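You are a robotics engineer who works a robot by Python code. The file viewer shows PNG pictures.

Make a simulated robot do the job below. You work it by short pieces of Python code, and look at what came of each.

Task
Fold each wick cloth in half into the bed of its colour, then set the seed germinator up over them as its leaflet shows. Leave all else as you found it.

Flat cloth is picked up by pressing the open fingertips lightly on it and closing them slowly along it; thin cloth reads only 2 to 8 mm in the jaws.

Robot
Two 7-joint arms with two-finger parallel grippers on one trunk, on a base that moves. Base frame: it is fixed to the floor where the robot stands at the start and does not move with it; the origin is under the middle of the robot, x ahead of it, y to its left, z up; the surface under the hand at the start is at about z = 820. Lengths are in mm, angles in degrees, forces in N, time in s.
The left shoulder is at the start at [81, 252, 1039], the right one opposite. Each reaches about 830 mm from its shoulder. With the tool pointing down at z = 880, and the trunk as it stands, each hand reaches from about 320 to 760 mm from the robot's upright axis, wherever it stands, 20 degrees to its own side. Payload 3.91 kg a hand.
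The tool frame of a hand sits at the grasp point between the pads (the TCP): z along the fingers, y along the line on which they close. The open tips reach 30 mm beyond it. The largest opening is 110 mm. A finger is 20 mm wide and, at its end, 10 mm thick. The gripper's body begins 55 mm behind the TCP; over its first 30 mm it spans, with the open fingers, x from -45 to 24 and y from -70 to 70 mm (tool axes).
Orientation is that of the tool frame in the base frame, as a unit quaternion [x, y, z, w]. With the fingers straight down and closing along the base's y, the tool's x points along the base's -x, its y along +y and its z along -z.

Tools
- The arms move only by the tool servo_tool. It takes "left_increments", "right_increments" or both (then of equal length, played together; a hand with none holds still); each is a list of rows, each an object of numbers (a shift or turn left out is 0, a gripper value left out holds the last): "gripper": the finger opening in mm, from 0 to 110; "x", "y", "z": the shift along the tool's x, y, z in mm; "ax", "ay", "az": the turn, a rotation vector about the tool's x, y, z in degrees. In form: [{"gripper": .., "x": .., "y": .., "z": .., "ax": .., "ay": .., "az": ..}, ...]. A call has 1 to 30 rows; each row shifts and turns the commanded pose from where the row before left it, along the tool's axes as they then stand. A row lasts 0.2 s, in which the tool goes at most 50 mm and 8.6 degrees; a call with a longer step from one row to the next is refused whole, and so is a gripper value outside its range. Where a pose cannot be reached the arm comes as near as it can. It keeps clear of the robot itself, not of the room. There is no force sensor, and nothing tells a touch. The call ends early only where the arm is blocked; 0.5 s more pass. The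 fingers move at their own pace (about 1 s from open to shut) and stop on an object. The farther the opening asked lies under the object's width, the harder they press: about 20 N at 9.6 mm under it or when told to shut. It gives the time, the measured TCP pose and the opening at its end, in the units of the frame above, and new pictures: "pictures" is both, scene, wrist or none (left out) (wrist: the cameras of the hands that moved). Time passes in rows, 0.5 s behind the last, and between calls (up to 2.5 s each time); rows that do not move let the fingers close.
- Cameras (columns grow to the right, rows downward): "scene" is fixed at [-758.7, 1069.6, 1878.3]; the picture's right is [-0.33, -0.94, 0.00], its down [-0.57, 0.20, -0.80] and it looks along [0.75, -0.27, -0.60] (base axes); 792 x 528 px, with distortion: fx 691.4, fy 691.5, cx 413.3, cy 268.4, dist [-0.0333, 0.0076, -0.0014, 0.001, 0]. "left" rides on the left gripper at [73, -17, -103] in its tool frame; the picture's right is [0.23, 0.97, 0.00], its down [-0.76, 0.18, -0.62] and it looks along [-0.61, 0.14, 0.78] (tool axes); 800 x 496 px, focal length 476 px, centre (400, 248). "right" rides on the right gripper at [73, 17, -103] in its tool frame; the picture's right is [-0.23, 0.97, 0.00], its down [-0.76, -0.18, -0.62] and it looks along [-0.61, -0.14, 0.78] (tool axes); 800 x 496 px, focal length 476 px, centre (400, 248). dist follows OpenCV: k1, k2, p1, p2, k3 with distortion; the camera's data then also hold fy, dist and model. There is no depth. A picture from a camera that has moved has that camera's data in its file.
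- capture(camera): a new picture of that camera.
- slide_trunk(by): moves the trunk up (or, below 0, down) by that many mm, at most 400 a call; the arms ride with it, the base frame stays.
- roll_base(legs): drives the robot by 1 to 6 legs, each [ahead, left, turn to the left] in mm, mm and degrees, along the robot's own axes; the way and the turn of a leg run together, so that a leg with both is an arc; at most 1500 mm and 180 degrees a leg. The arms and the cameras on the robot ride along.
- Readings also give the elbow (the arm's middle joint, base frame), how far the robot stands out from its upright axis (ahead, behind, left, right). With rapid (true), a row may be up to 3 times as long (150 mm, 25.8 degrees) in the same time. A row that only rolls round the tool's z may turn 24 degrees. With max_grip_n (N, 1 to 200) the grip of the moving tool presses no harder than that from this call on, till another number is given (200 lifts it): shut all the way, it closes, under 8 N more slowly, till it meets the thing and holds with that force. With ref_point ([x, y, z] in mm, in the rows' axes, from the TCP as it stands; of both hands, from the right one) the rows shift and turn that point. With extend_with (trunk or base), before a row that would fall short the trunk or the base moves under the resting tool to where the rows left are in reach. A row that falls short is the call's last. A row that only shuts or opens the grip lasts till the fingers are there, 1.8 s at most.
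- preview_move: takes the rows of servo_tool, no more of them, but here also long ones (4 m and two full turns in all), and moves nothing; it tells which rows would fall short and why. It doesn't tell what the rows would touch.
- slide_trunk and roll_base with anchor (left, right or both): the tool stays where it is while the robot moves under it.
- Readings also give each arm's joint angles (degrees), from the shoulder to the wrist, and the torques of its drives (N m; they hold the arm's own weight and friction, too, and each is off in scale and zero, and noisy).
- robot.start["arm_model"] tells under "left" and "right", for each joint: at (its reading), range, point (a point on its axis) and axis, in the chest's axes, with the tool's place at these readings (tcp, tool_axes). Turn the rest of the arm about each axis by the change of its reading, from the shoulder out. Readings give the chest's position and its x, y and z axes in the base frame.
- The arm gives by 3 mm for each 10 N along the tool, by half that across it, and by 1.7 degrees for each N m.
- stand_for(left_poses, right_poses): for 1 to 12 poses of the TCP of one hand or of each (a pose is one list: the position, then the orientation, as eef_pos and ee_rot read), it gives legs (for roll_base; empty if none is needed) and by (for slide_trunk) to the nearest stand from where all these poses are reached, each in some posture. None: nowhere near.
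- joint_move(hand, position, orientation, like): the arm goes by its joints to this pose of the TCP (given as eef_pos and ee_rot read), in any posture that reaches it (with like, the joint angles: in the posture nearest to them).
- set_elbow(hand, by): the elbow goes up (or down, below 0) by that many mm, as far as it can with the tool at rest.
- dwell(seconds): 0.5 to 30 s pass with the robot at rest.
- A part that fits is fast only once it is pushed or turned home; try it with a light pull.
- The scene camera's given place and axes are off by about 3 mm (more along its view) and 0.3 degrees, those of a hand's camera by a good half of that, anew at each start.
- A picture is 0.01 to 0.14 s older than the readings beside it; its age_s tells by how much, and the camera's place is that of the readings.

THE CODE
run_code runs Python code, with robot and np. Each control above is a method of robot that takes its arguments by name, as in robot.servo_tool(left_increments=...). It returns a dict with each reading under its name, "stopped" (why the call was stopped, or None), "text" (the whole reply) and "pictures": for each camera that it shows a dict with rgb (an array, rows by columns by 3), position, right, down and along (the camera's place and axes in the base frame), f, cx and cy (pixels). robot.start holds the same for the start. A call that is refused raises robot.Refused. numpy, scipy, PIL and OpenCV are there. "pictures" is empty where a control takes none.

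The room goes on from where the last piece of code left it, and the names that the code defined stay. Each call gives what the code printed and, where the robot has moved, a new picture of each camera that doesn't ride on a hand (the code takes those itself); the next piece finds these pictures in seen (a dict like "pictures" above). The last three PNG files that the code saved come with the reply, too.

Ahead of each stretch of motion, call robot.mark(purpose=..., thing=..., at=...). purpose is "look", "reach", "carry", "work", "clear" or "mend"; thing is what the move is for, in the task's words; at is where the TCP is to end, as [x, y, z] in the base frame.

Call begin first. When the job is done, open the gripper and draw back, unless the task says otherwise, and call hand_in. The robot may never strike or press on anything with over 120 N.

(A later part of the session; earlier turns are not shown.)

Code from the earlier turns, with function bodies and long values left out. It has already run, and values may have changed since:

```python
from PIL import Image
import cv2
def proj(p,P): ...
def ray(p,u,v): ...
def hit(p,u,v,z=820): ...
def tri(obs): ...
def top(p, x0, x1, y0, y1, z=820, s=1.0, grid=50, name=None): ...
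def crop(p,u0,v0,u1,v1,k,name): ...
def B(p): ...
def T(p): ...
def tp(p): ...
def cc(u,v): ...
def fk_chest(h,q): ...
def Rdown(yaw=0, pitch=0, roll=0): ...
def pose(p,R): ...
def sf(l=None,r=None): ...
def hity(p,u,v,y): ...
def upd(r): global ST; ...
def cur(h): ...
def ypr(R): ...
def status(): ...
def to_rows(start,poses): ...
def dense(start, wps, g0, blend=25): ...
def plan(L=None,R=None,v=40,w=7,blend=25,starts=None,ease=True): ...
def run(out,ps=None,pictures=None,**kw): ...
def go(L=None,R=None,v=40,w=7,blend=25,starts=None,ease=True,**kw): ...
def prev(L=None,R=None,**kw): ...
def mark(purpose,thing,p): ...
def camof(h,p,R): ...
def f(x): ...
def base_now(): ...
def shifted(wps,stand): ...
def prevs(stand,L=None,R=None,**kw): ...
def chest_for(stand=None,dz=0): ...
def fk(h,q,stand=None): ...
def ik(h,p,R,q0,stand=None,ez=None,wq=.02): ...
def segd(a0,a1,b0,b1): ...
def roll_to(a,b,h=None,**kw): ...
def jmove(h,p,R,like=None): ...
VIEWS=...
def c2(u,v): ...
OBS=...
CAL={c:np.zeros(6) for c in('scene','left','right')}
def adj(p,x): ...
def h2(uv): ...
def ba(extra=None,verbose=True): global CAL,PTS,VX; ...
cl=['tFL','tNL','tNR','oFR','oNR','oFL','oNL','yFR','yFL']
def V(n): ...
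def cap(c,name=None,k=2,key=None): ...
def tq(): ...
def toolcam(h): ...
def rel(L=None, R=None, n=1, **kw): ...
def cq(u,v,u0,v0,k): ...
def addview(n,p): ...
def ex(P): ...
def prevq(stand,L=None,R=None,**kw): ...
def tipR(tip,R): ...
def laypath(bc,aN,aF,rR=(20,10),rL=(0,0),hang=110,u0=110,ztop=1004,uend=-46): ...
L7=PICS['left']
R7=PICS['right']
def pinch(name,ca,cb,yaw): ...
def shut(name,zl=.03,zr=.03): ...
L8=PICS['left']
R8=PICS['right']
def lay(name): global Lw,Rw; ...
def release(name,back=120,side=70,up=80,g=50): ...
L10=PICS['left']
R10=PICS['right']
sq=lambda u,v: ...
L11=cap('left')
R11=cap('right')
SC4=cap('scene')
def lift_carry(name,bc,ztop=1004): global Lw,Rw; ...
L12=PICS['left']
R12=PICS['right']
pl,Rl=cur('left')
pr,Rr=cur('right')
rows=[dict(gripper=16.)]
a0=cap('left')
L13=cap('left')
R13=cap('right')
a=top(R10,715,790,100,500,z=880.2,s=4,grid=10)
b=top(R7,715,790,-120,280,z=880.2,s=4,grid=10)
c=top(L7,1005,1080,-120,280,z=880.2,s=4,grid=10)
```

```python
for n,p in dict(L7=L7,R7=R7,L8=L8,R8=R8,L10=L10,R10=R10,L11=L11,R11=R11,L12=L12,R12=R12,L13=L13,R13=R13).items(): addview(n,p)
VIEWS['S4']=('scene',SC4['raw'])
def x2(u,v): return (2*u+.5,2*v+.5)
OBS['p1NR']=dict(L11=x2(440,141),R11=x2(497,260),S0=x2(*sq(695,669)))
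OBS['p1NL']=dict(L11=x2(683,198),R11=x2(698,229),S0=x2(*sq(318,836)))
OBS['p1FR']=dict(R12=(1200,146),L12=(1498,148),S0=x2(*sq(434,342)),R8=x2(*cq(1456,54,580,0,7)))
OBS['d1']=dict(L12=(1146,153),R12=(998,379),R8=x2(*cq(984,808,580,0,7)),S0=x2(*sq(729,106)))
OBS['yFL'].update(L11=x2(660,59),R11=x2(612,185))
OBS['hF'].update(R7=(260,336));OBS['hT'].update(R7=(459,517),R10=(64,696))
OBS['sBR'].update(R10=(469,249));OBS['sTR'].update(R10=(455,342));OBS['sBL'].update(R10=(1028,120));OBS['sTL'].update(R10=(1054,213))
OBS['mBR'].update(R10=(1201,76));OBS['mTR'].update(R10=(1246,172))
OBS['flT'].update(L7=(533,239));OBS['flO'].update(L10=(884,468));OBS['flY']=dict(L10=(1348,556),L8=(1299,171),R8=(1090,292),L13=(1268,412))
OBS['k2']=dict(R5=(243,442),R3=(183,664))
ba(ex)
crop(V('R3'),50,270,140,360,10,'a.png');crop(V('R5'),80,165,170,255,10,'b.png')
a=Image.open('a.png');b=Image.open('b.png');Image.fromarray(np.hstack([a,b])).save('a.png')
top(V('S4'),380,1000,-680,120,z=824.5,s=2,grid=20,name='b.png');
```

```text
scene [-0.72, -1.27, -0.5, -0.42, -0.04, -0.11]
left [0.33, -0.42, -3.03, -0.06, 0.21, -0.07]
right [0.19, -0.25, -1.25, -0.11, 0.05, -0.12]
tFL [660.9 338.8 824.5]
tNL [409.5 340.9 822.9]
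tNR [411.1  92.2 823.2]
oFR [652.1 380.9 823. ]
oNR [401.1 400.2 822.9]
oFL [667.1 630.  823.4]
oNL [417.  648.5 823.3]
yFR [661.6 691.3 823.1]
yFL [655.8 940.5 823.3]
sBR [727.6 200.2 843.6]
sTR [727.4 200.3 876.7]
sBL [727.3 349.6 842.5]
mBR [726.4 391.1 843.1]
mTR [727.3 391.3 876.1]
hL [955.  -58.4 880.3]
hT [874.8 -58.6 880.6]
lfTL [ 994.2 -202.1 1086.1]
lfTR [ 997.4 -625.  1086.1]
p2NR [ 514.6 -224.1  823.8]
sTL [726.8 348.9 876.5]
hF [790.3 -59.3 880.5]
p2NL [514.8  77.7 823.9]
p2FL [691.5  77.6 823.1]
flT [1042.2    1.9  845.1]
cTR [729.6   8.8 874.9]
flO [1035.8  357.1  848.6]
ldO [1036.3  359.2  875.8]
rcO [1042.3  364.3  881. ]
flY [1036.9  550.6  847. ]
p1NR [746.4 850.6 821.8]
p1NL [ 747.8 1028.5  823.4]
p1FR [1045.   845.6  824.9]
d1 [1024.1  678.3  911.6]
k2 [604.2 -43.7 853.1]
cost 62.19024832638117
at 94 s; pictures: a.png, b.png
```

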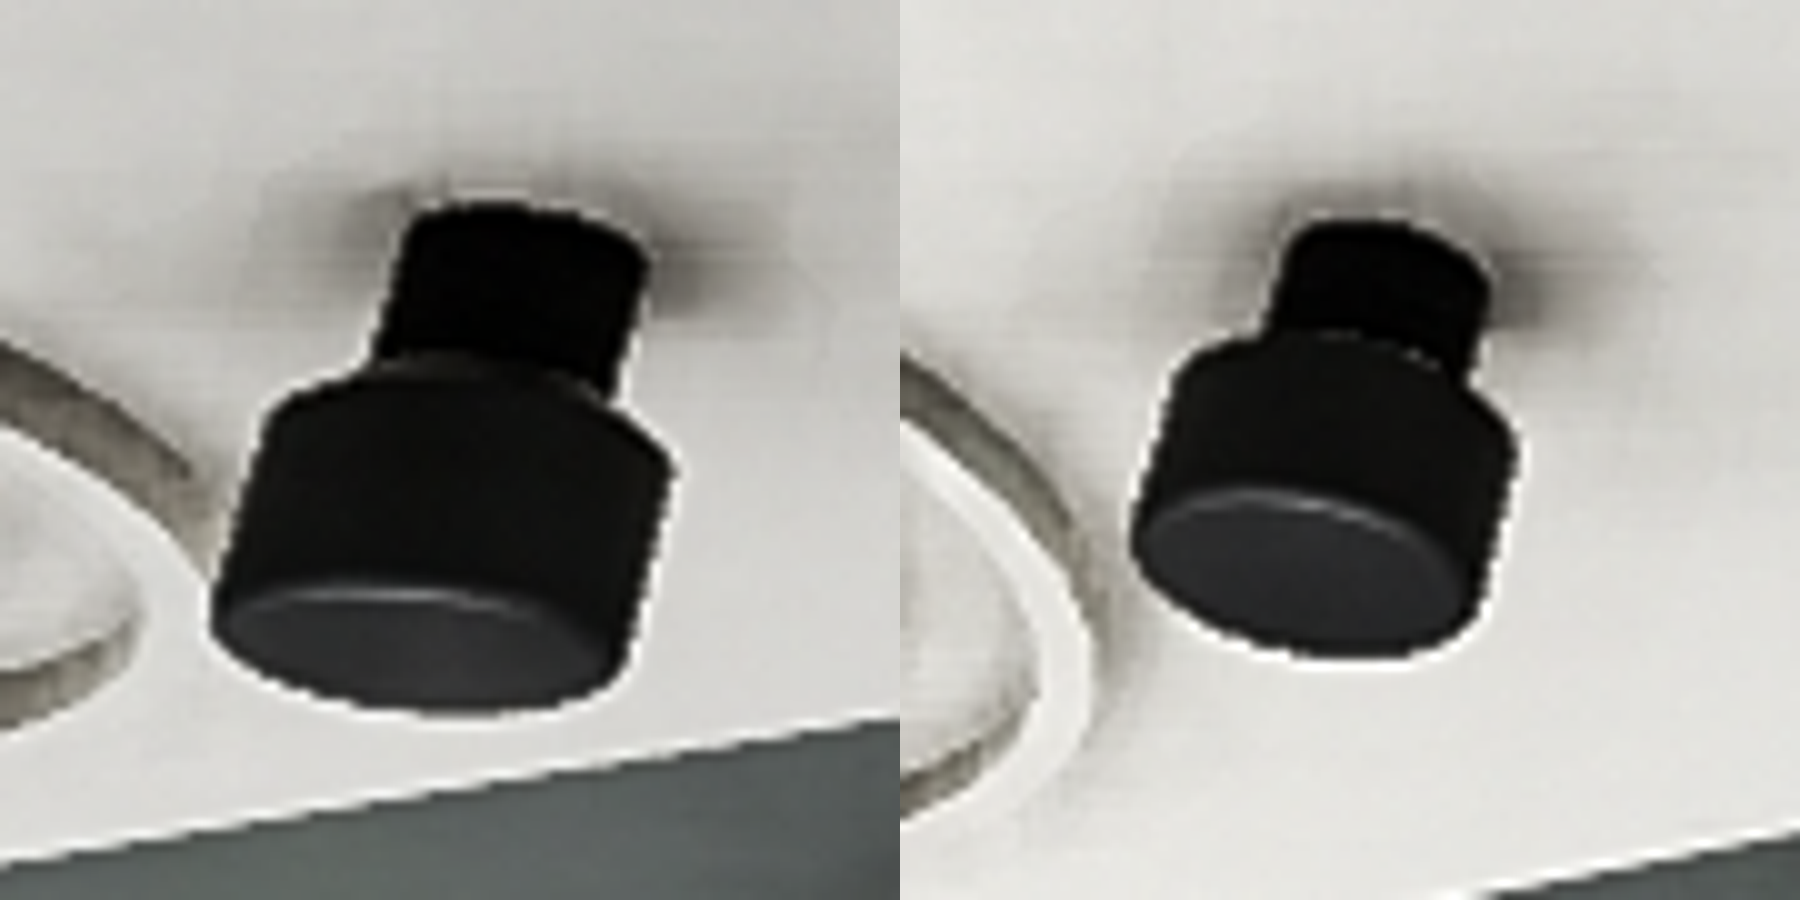

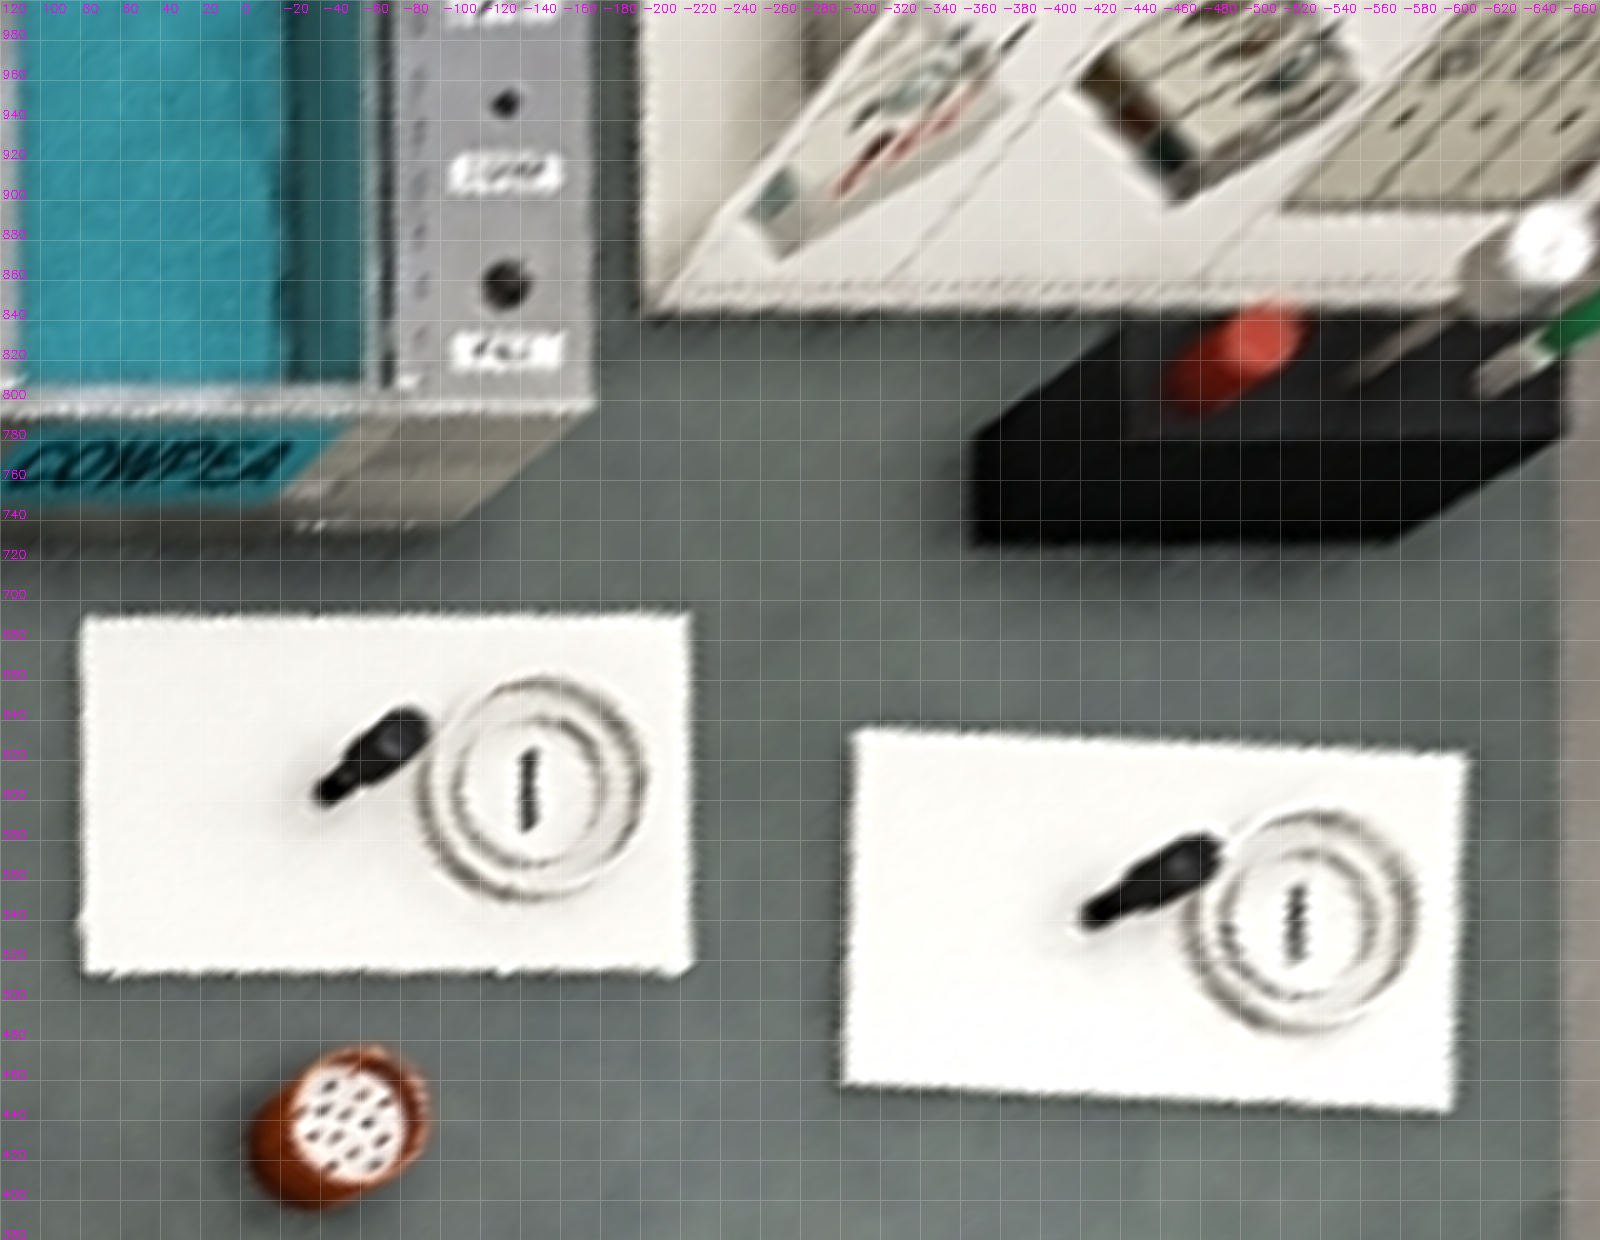

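```python
S=V('S0');print('knob1',hit(S,*sq(395,549),853),'knob3',hit(V('S4'),*cq(0,0,0,0,1),853) is None)
K1=np.array([867.5,937.5])
Rg=Rdown(-91,15)
def gpose(K,ztop,R,depth=19):
    # TCP such that the finger's middle line passes the knob's axis 7 mm under its top, tips 'depth' under the top
    zt=R[:,2];c=np.array([K[0],K[1],ztop-7.]);s=30-(depth-7)/(-zt[2])
    return c-zt*s
G1=gpose(K1,853,Rg);print(G1)
pl,Rl=cur('left');pr,Rr=cur('right')
Lw=[(pl+[-10,10,60],Rdown(-5,20,3),30),((900,700,985),Rdown(-50,17),55),(G1+[0,0,70],Rg,60)]
for P in[(650,440,985),(640,440,975),(660,440,970)]:
    print(P,proj(camof('right',np.array(P,float),Rdown(0,15)),[(741,379,886),(741,555,886),(850,379,886),(850,555,886)]).round().tolist())
Rw=[(pr+[-10,5,45],Rdown(0,20,5),30),((660,440,970),Rdown(0,15),110)]
Rw=[Rw[0],((725,426,966),Rdown(0,17,2),70),Rw[1]]
print(prevq((*base_now()[0],base_now()[1]),L=Lw+[(G1,Rg),(G1+[0,0,120],Rg),((862,467,985),Rdown(-90,15)),((862,467,920),Rdown(-90,15))],R=Rw+[Rw[-1]]*4))
```

```text
knob1 [870.2 934.9 853. ] knob3 False
[867.6 942.  863. ]
(650, 440, 985) [[320.0, 209.0], [648.0, 144.0], [372.0, 303.0], [618.0, 262.0]]
(640, 440, 975) [[325.0, 234.0], [652.0, 171.0], [375.0, 321.0], [621.0, 282.0]]
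(660, 440, 970) [[312.0, 219.0], [664.0, 149.0], [368.0, 315.0], [628.0, 272.0]]
34 rows: every row is in reach
at 94 s; pictures: scene
```

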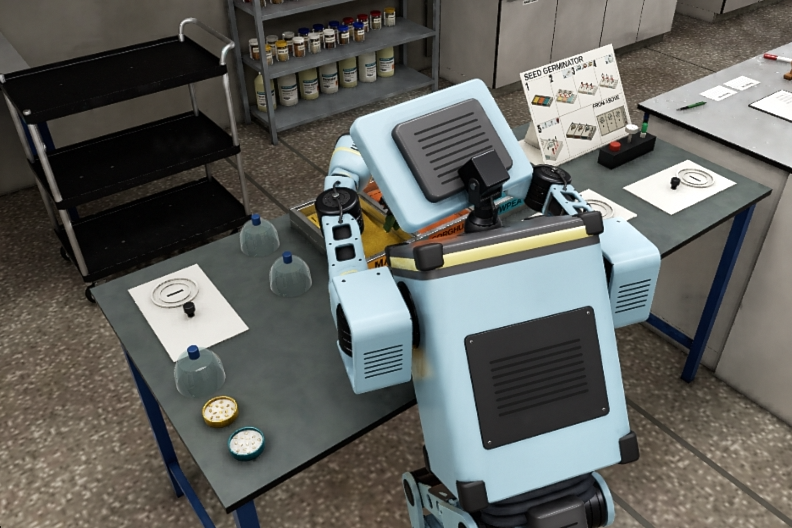

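```python
def mask110(h):
    m=np.zeros((992,1600),np.uint8)
    if h=='right':
        polys=[[(0,860),(80,755),(1535,528),(1600,500),(1600,992),(0,992)],[(443,358),(495,452),(388,712),(130,724),(288,485),(390,370)],[(1160,205),(1228,195),(1360,275),(1590,495),(1308,565),(1162,328)]]
    else:
        polys=[[(0,480),(80,525),(1490,748),(1600,880),(1600,992),(0,992)],[(440,208),(440,328),(298,562),(35,490),(245,280),(372,200)],[(1146,362),(1200,372),(1300,488),(1460,735),(1196,706),(1096,458)]]
    for p in polys: cv2.fillPoly(m,[np.array(p)],1)
    m=m[::2,::2].copy();m[0]=m[-1]=1;m[:,0]=m[:,-1]=1
    return cv2.distanceTransform(1-m,cv2.DIST_L2,3)
DM={h:mask110(h) for h in('left','right')}
def clearpx(h,P,R,pts):
    uv=proj(camof(h,np.array(P,float),R),pts).round().astype(int)
    return min(DM[h][v,u] if 0<=u<800 and 0<=v<496 else -1 for u,v in uv)
res=[]
for a_ in range(640,700,10):
  for b_ in range(400,500,10):
    for z_ in(975,990,1005):
      for pt in(10,15,20,25):
        res.append((clearpx('right',(a_,b_,z_),Rdown(0,pt),[(741,379,886),(741,555,886),(790,379,886),(790,555,886),(730,368,880),(730,566,880)]),a_,b_,z_,pt))
res.sort(reverse=True);print(res[:12])
```

```text
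[(np.float32(32.47), 650, 480, 1005, 25), (np.float32(31.515), 660, 480, 1005, 25), (np.float32(29.766499), 640, 480, 1005, 25), (np.float32(27.695), 670, 480, 1005, 20), (np.float32(26.74), 680, 480, 1005, 20), (np.float32(25.602406), 660, 490, 1005, 25), (np.float32(25.188105), 660, 480, 1005, 20), (np.float32(24.7036), 670, 480, 990, 25), (np.float32(23.278105), 670, 490, 1005, 25), (np.float32(22.92), 690, 480, 1005, 15), (np.float32(22.92), 680, 480, 990, 25), (np.float32(22.5408), 650, 490, 1005, 25)]
at 94 s; pictures: none, as the robot has not moved
```

```python
K1=np.array([868.5,936.5]);G1=gpose(K1,853,Rg)
Lw=[(pl+[-10,10,60],Rdown(-5,20,3),30),((900,700,990),Rdown(-50,17),50),(G1+[0,0,55],Rg,55)]
Rw=[(pr+[-10,5,50],Rdown(0,20,5),30),((720,450,985),Rdown(0,23,2),80),((660,480,1000),Rdown(0,25),110)]
t=prevq((*base_now()[0],base_now()[1]),L=Lw+[(G1,Rg),(G1+[0,0,125],Rg),((862,467,988),Rdown(-90,15)),((862,467,920),Rdown(-90,15))],R=Rw+[Rw[-1]]*4);print(t)
assert 'every row' in t
mark('reach','germinator plate',G1)
go(L=Lw,R=Rw,v=42,w=7.5,blend=40);status()
L14=cap('left','a.png');R14=cap('right','b.png')
```

```text
34 rows: every row is in reach
left [871.7 938.5 916.1] ypr [-90.8  15.4  -0. ] open 54.5 q [118.3  81.5 -72.4  80.  101.9 -97.4 -72.1] elb [ 576.2 1044.8 1037.3]
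right [ 660.8  479.6 1000.5] ypr [ 0.2 24.6  0.2] open 108.6 q [135.5   5.1 -75.8 109.8  81.4 -98.6  85.2] elb [ 552.5  177.7 1110.4]
base [241.3 547.7] rel head -18.1 chest [ 304.9  525.7 1047.8] trunk [-297.0, 217.0] t 97.6 stopped None
at 98 s; pictures: scene, a.png, b.png
```

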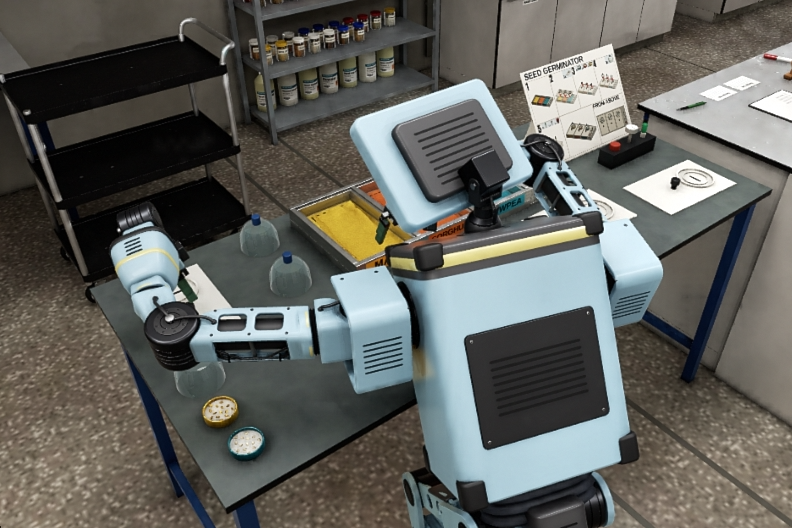

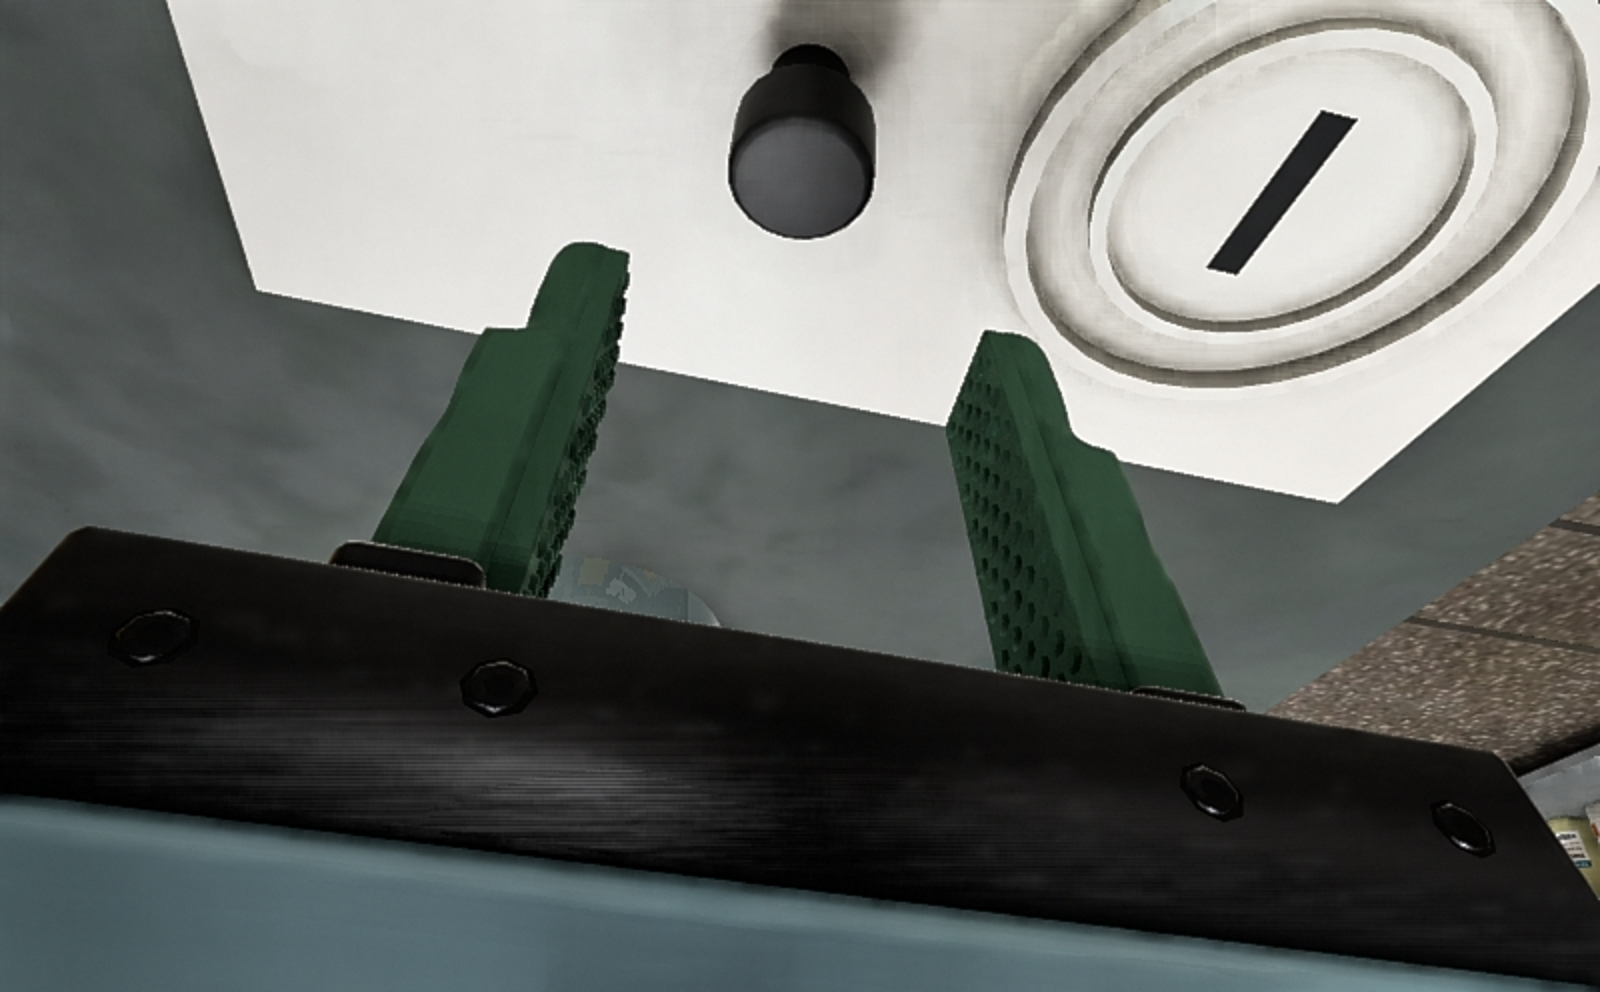

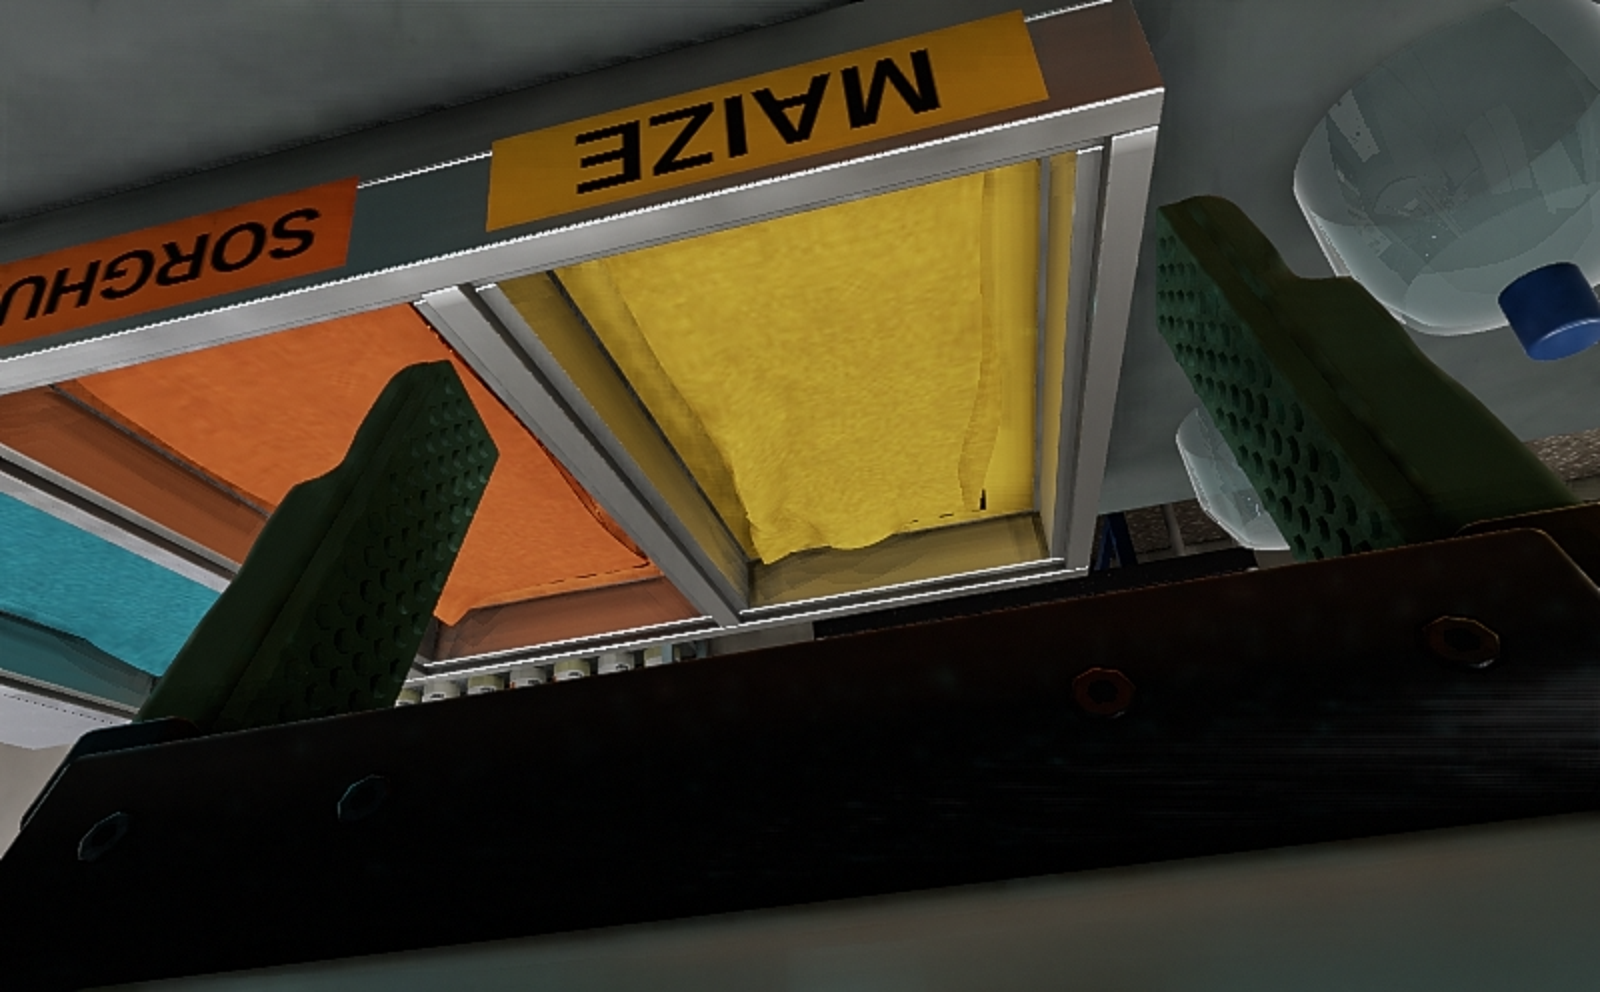

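```python
crop(R14,280,70,560,320,6,'a.png')
s=cap('scene');crop(s,285,170,405,275,12,'b.png')
print('fold corner',tri([(R14,*h2((768,562))),(L13,*h2((690,285)))]))
for uv in[(768,562),(800,550),(862,548),(905,527),(975,510)]:
    print(hitx:=(lambda p,u,v,x:(lambda d:p['position']+d*(x-p['position'][0])/d[0])(ray(p,u,v)))(R14,*h2(uv),1013))
```

```text
fold corner (array([1005. ,  403. ,  862.3]), [1.5278356815372713, 1.5278356815372185])
[1013.   402.7  859.7]
[1013.   420.8  855.9]
[1013.   454.   860.9]
[1013.   478.1  853.2]
[1013.   515.7  850.4]
at 98 s; pictures: a.png, b.png
```

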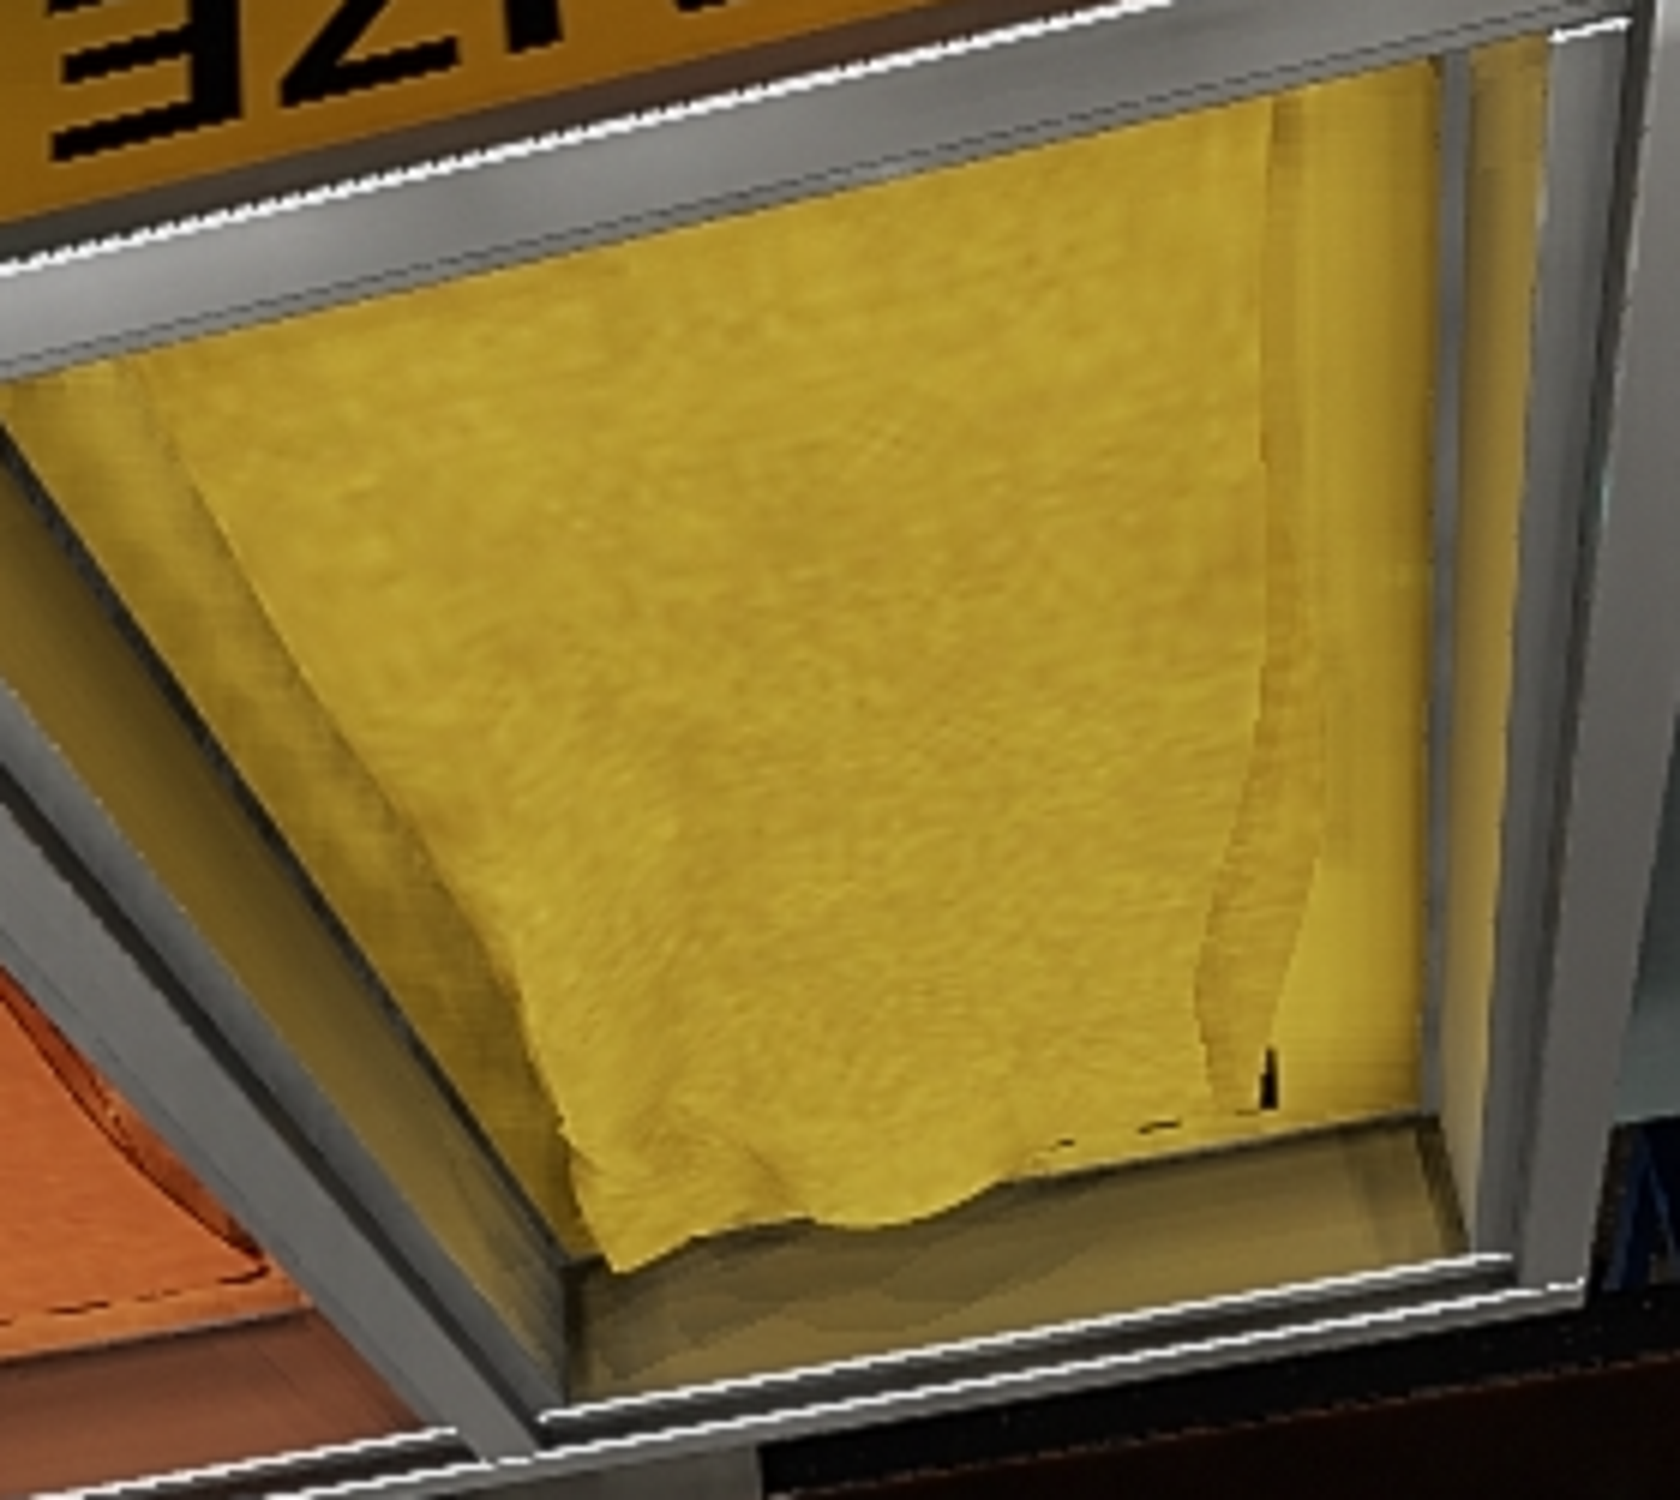

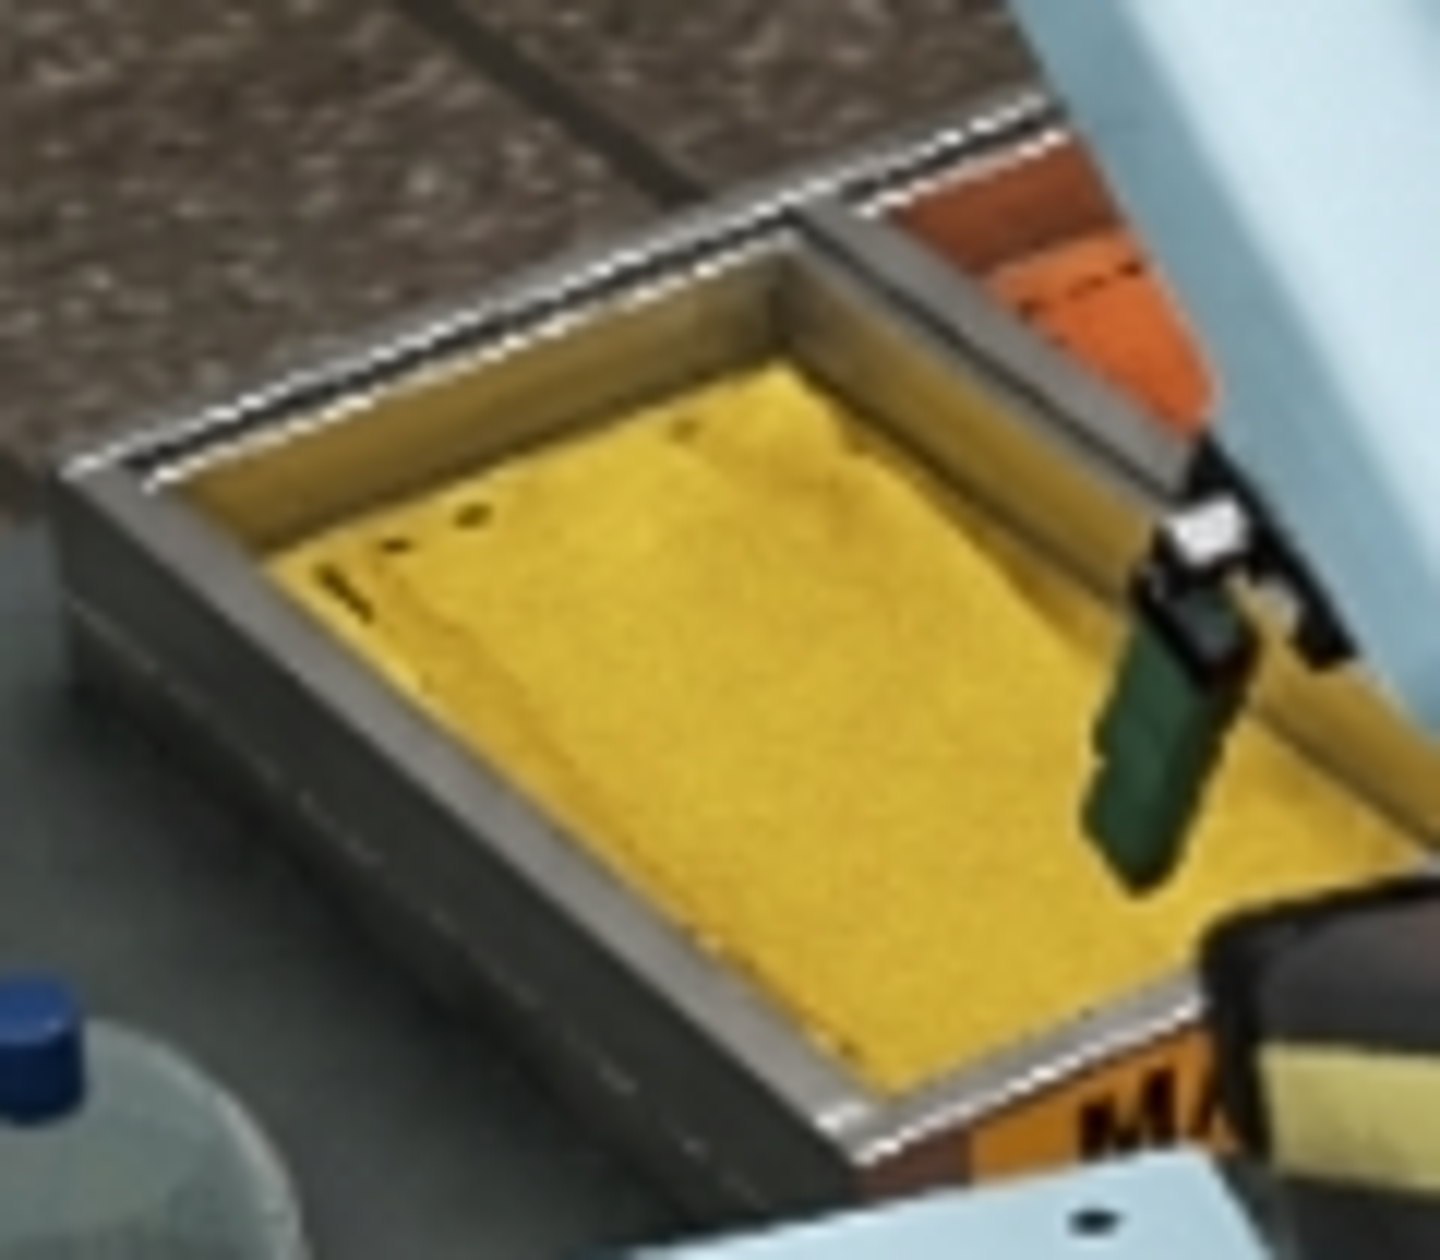

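```python
addview('L14',L14);addview('R14',R14)
OBS['p1NR'].update(L14=(256,290));OBS['p1FR'].update(L14=(1339,503))
OBS['mBR'].update(R14=(493,141));OBS['mTR'].update(R14=(485,231));OBS['sBL'].update(R14=(358,177));OBS['sTL'].update(R14=(347,265))
OBS['flY'].update(R14=(1040,512))
def ex(P):
    z=np.array([P[n][2] for n in cl]);zp=np.array([P[n][2] for n in('p1NR','p1NL','p1FR','p2NR','p2NL','p2FL')])
    return np.r_[(z-823.3)/.7,(zp-zp.mean())/.2]
ba(ex,False);print(CAL,VX['L14'],VX['R14'])
for n in('p1NR','p1NL','p1FR','p2NR','p2NL','p2FL','k2'):print(n,PTS[n])
zp=PTS['p1NR'][2]
top(V('L14'),730,1060,830,1010,z=zp,s=4,grid=10,name='a.png')
print('knob',hit(V('L14'),*h2((802,177)),853),'slot',np.mean([hit(V('L14'),*h2(uv),zp) for uv in[(1323,110),(1358,119),(1237,274),(1206,267)]],0))
top(V('R14'),715,1070,350,590,z=880.3,s=3.5,grid=10,name='b.png');
```

```text
res sBL L5 [0.5 1.3]
{'scene': array([-0.5, -1.4,  0.1, -0.4, -0. , -0.1]), 'left': array([-0.5, -0.3, -2.5, -0.1,  0.2, -0.1]), 'right': array([-0.1,  0.2, -0.9, -0.2,  0. , -0.1])} [-0.2 -0.3  0.2  0.  -0.  -0. ] [-0.2 -0.4 -0.3  0.  -0.   0. ]
p1NR [744.9 849.6 824.1]
p1NL [ 748.2 1027.5  824.1]
p1FR [1047.3  845.8  824.1]
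p2NR [ 515.  -225.   824.1]
p2NL [515.4  77.  824.1]
p2FL [691.5  77.4 824.1]
k2 [604.8 -44.4 853.3]
knob [867.9 935.6 853. ] slot [968.1 934.9 824.1]
at 98 s; pictures: a.png, b.png
```

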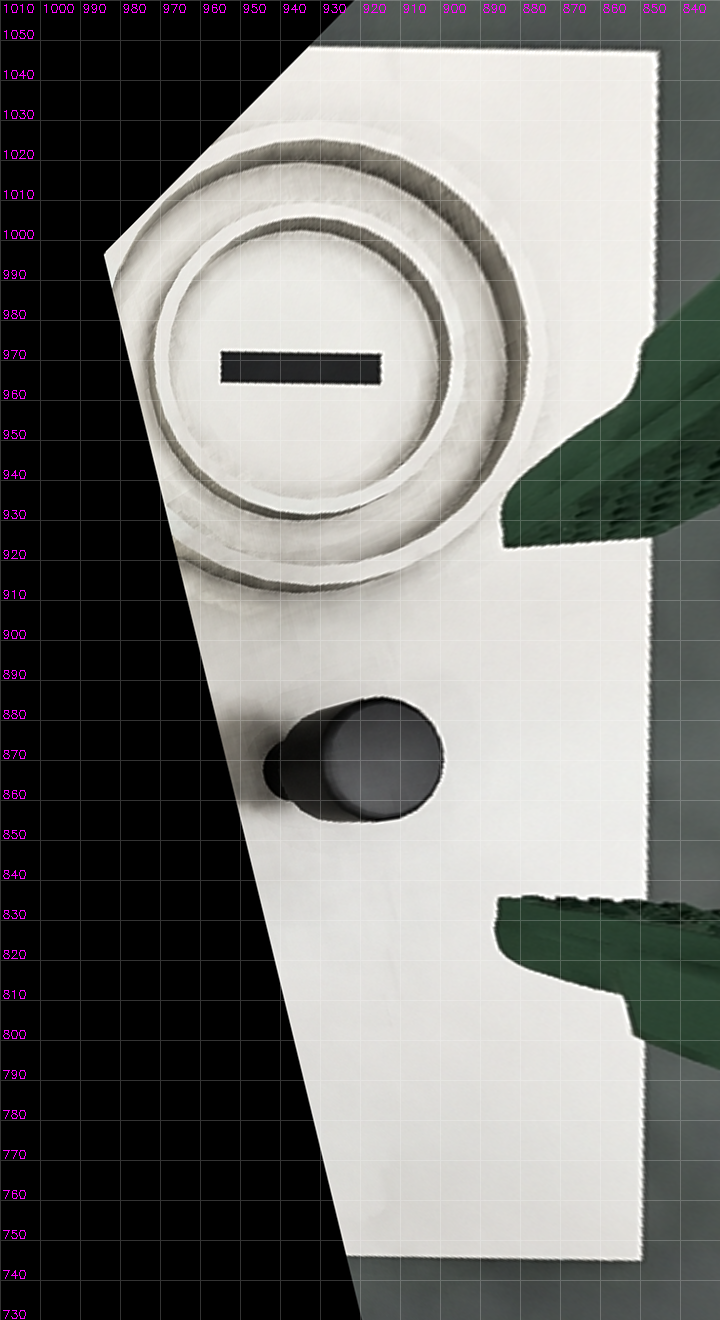

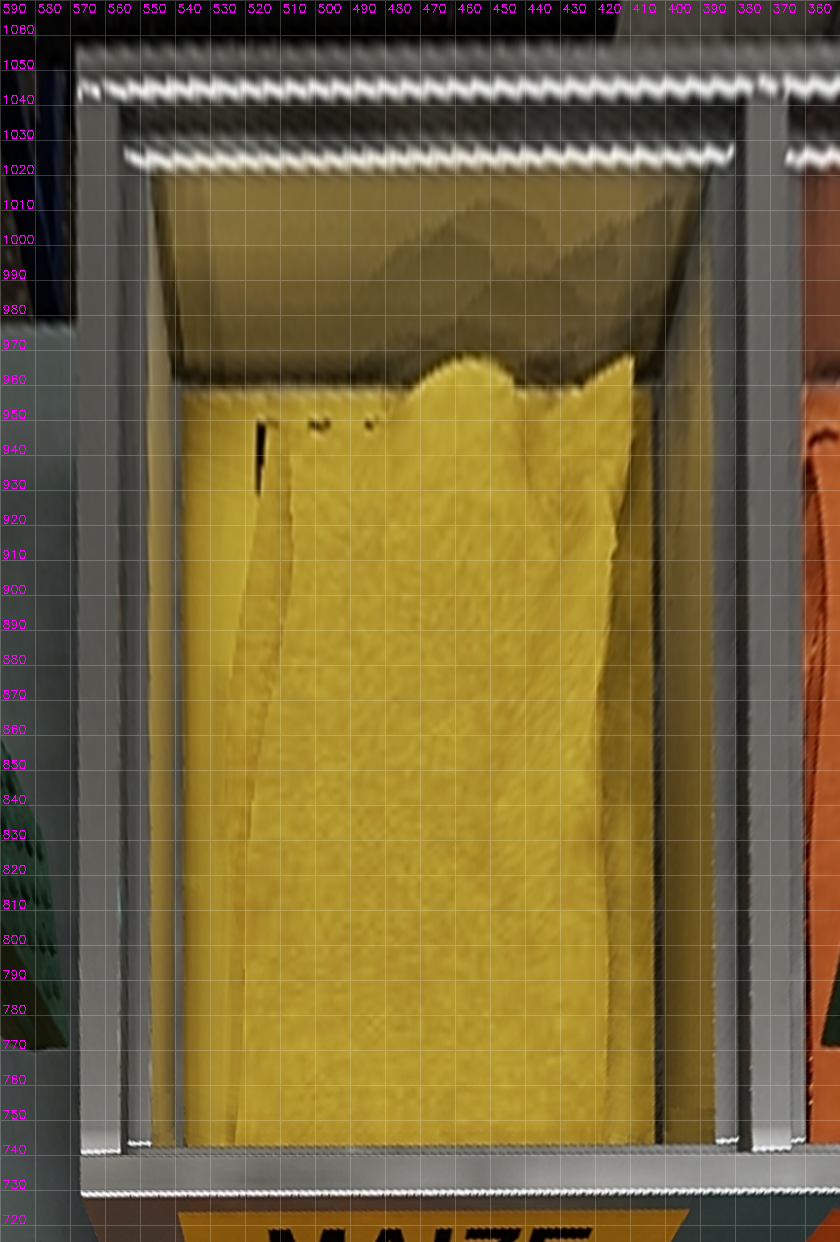

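```python
K1=np.array([867.9,935.6]);Rg=Rdown(-90.75,15);G1=gpose(K1,853,Rg)
mark('reach','germinator plate',G1)
go(L=[(G1+[0,0,22],Rg,46),(G1,Rg,42)],v=18)
run(dict(left_increments=[dict(gripper=0.)]))
status();tq()
L15=cap('left','a.png')
```

```text
left [868.9 941.1 863.2] ypr [-91.   14.9   0. ] open 25.4 q [111.8  83.3 -74.6  82.1 102.3 -89.1 -73.9] elb [ 566.9 1049.1 1029.5]
right [ 660.9  479.7 1000.5] ypr [ 0.2 24.6  0.2] open 108.6 q [135.5   5.  -75.8 109.8  81.4 -98.7  85.2] elb [ 552.5  177.7 1110.4]
base [241.3 547.7] rel head -18.1 chest [ 304.9  525.6 1047.8] trunk [-297.0, 217.0] t 99.6 stopped None
left tq [13.06, 2.63, 10.92, 0.36, 0.31, 0.02, 0.03]
right tq [14.79, 2.18, 7.42, -1.95, -0.43, 0.28, 0.22]
at 100 s; pictures: scene, a.png
```

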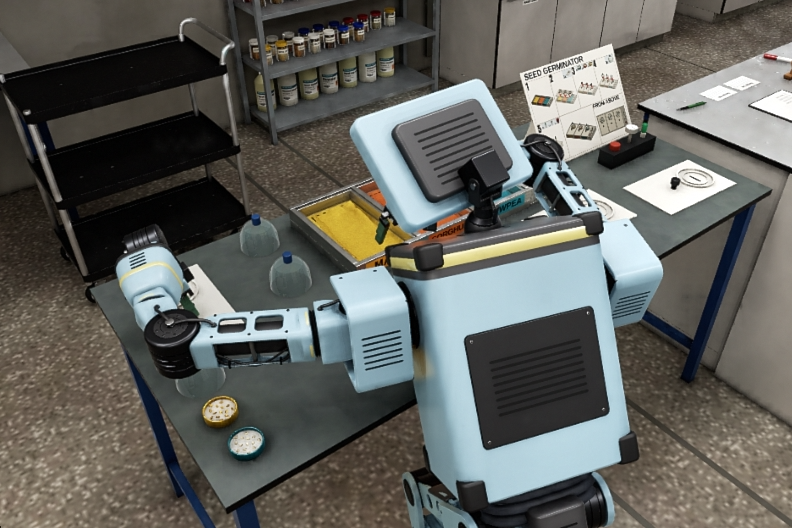

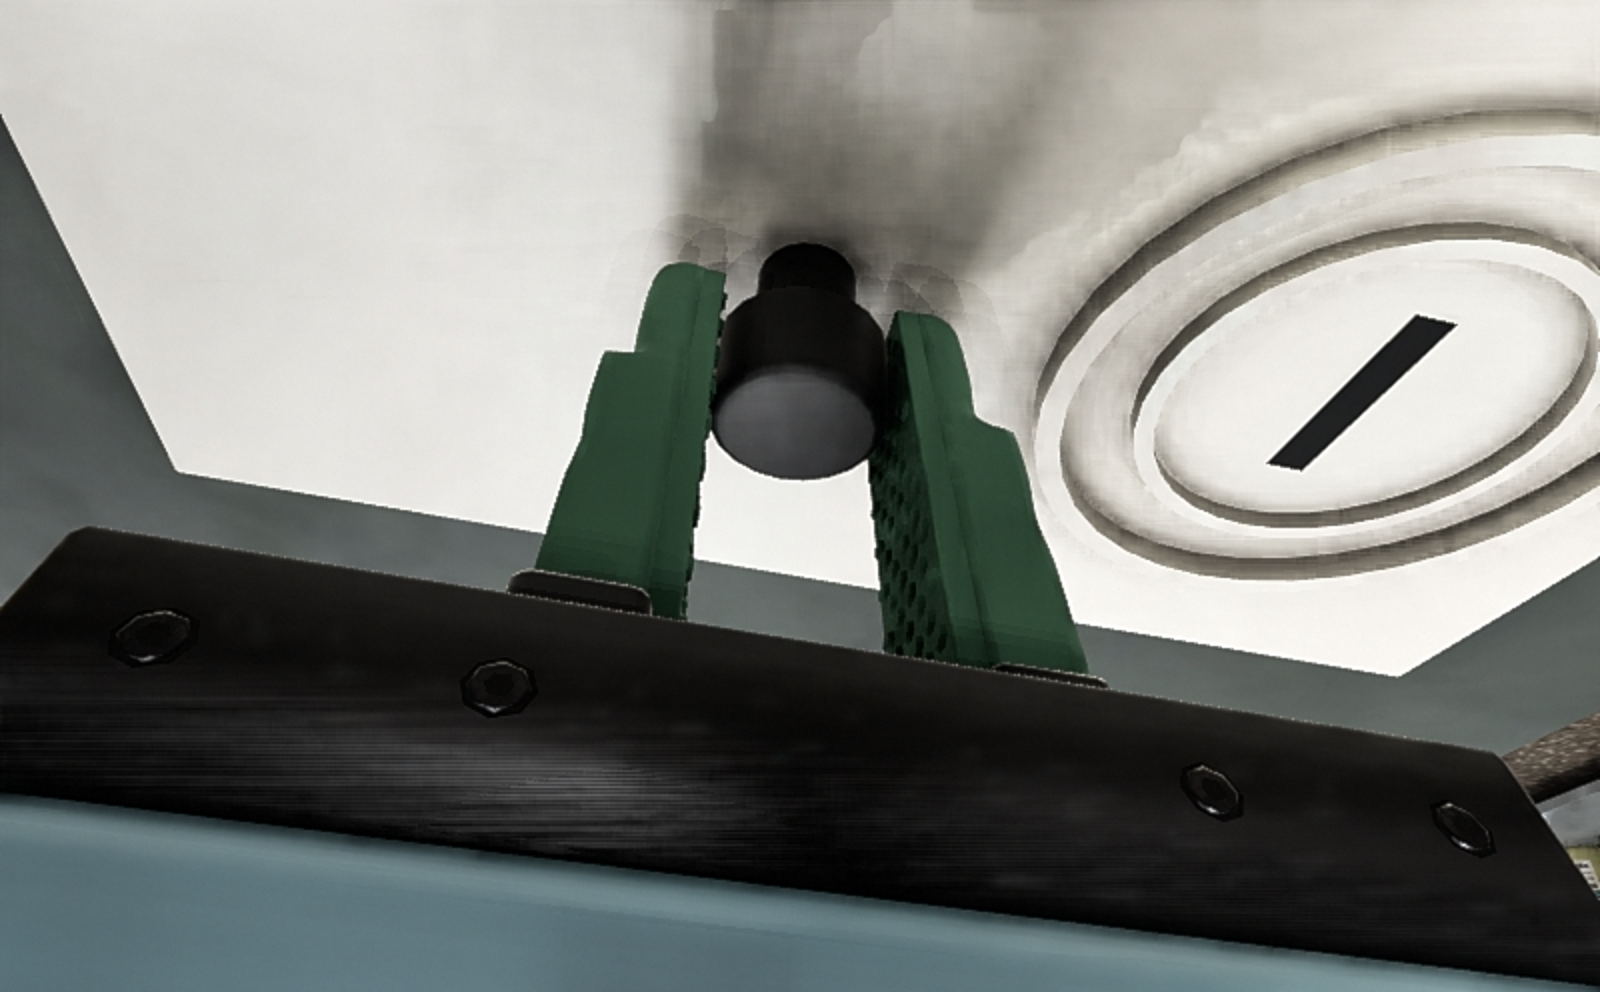

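```python
print(hit(L15,*h2((176,471)),824.1),hit(L15,*h2((1398,677)),824.1),hit(L15,*h2((793,421)),853))
Rs=Rdown(-89.8,15)
mark('carry','germinator plate',(864,471,918))
go(L=[(G1+[0,0,95],Rg),((868,860,990),Rg),((865,520,990),Rs),((864,471,955),Rs),((864,471,931),Rs)],v=32,blend=35);status();tq()
L16=cap('left','a.png');R16=cap('right','b.png')
```

```text
[744.2 851.  824.1] [1046.   846.4  824.1] [866.2 935.8 853. ]
left [860.9 470.5 928.8] ypr [-89.9  15.    0.1] open 25.3 q [122.1  28.5 -74.3  81.3  91.1 -90.4 -18.9] elb [ 731.1  790.6 1037.8]
right [ 661.1  479.7 1000.5] ypr [ 0.2 24.6  0.2] open 108.6 q [135.3   5.1 -76.  109.9  81.3 -98.5  85.3] elb [ 549.3  179.7 1114.8]
base [241.2 547.8] rel head -18.1 chest [ 304.4  525.1 1047.8] trunk [-297.0, 217.0] t 104.1 stopped None
left tq [27.88, 0.59, 12.28, 0.51, -0.03, 0.71, -0.03]
right tq [14.48, 2.58, 7.35, -1.74, -0.45, 0.32, 0.24]
at 104 s; pictures: scene, a.png, b.png
```

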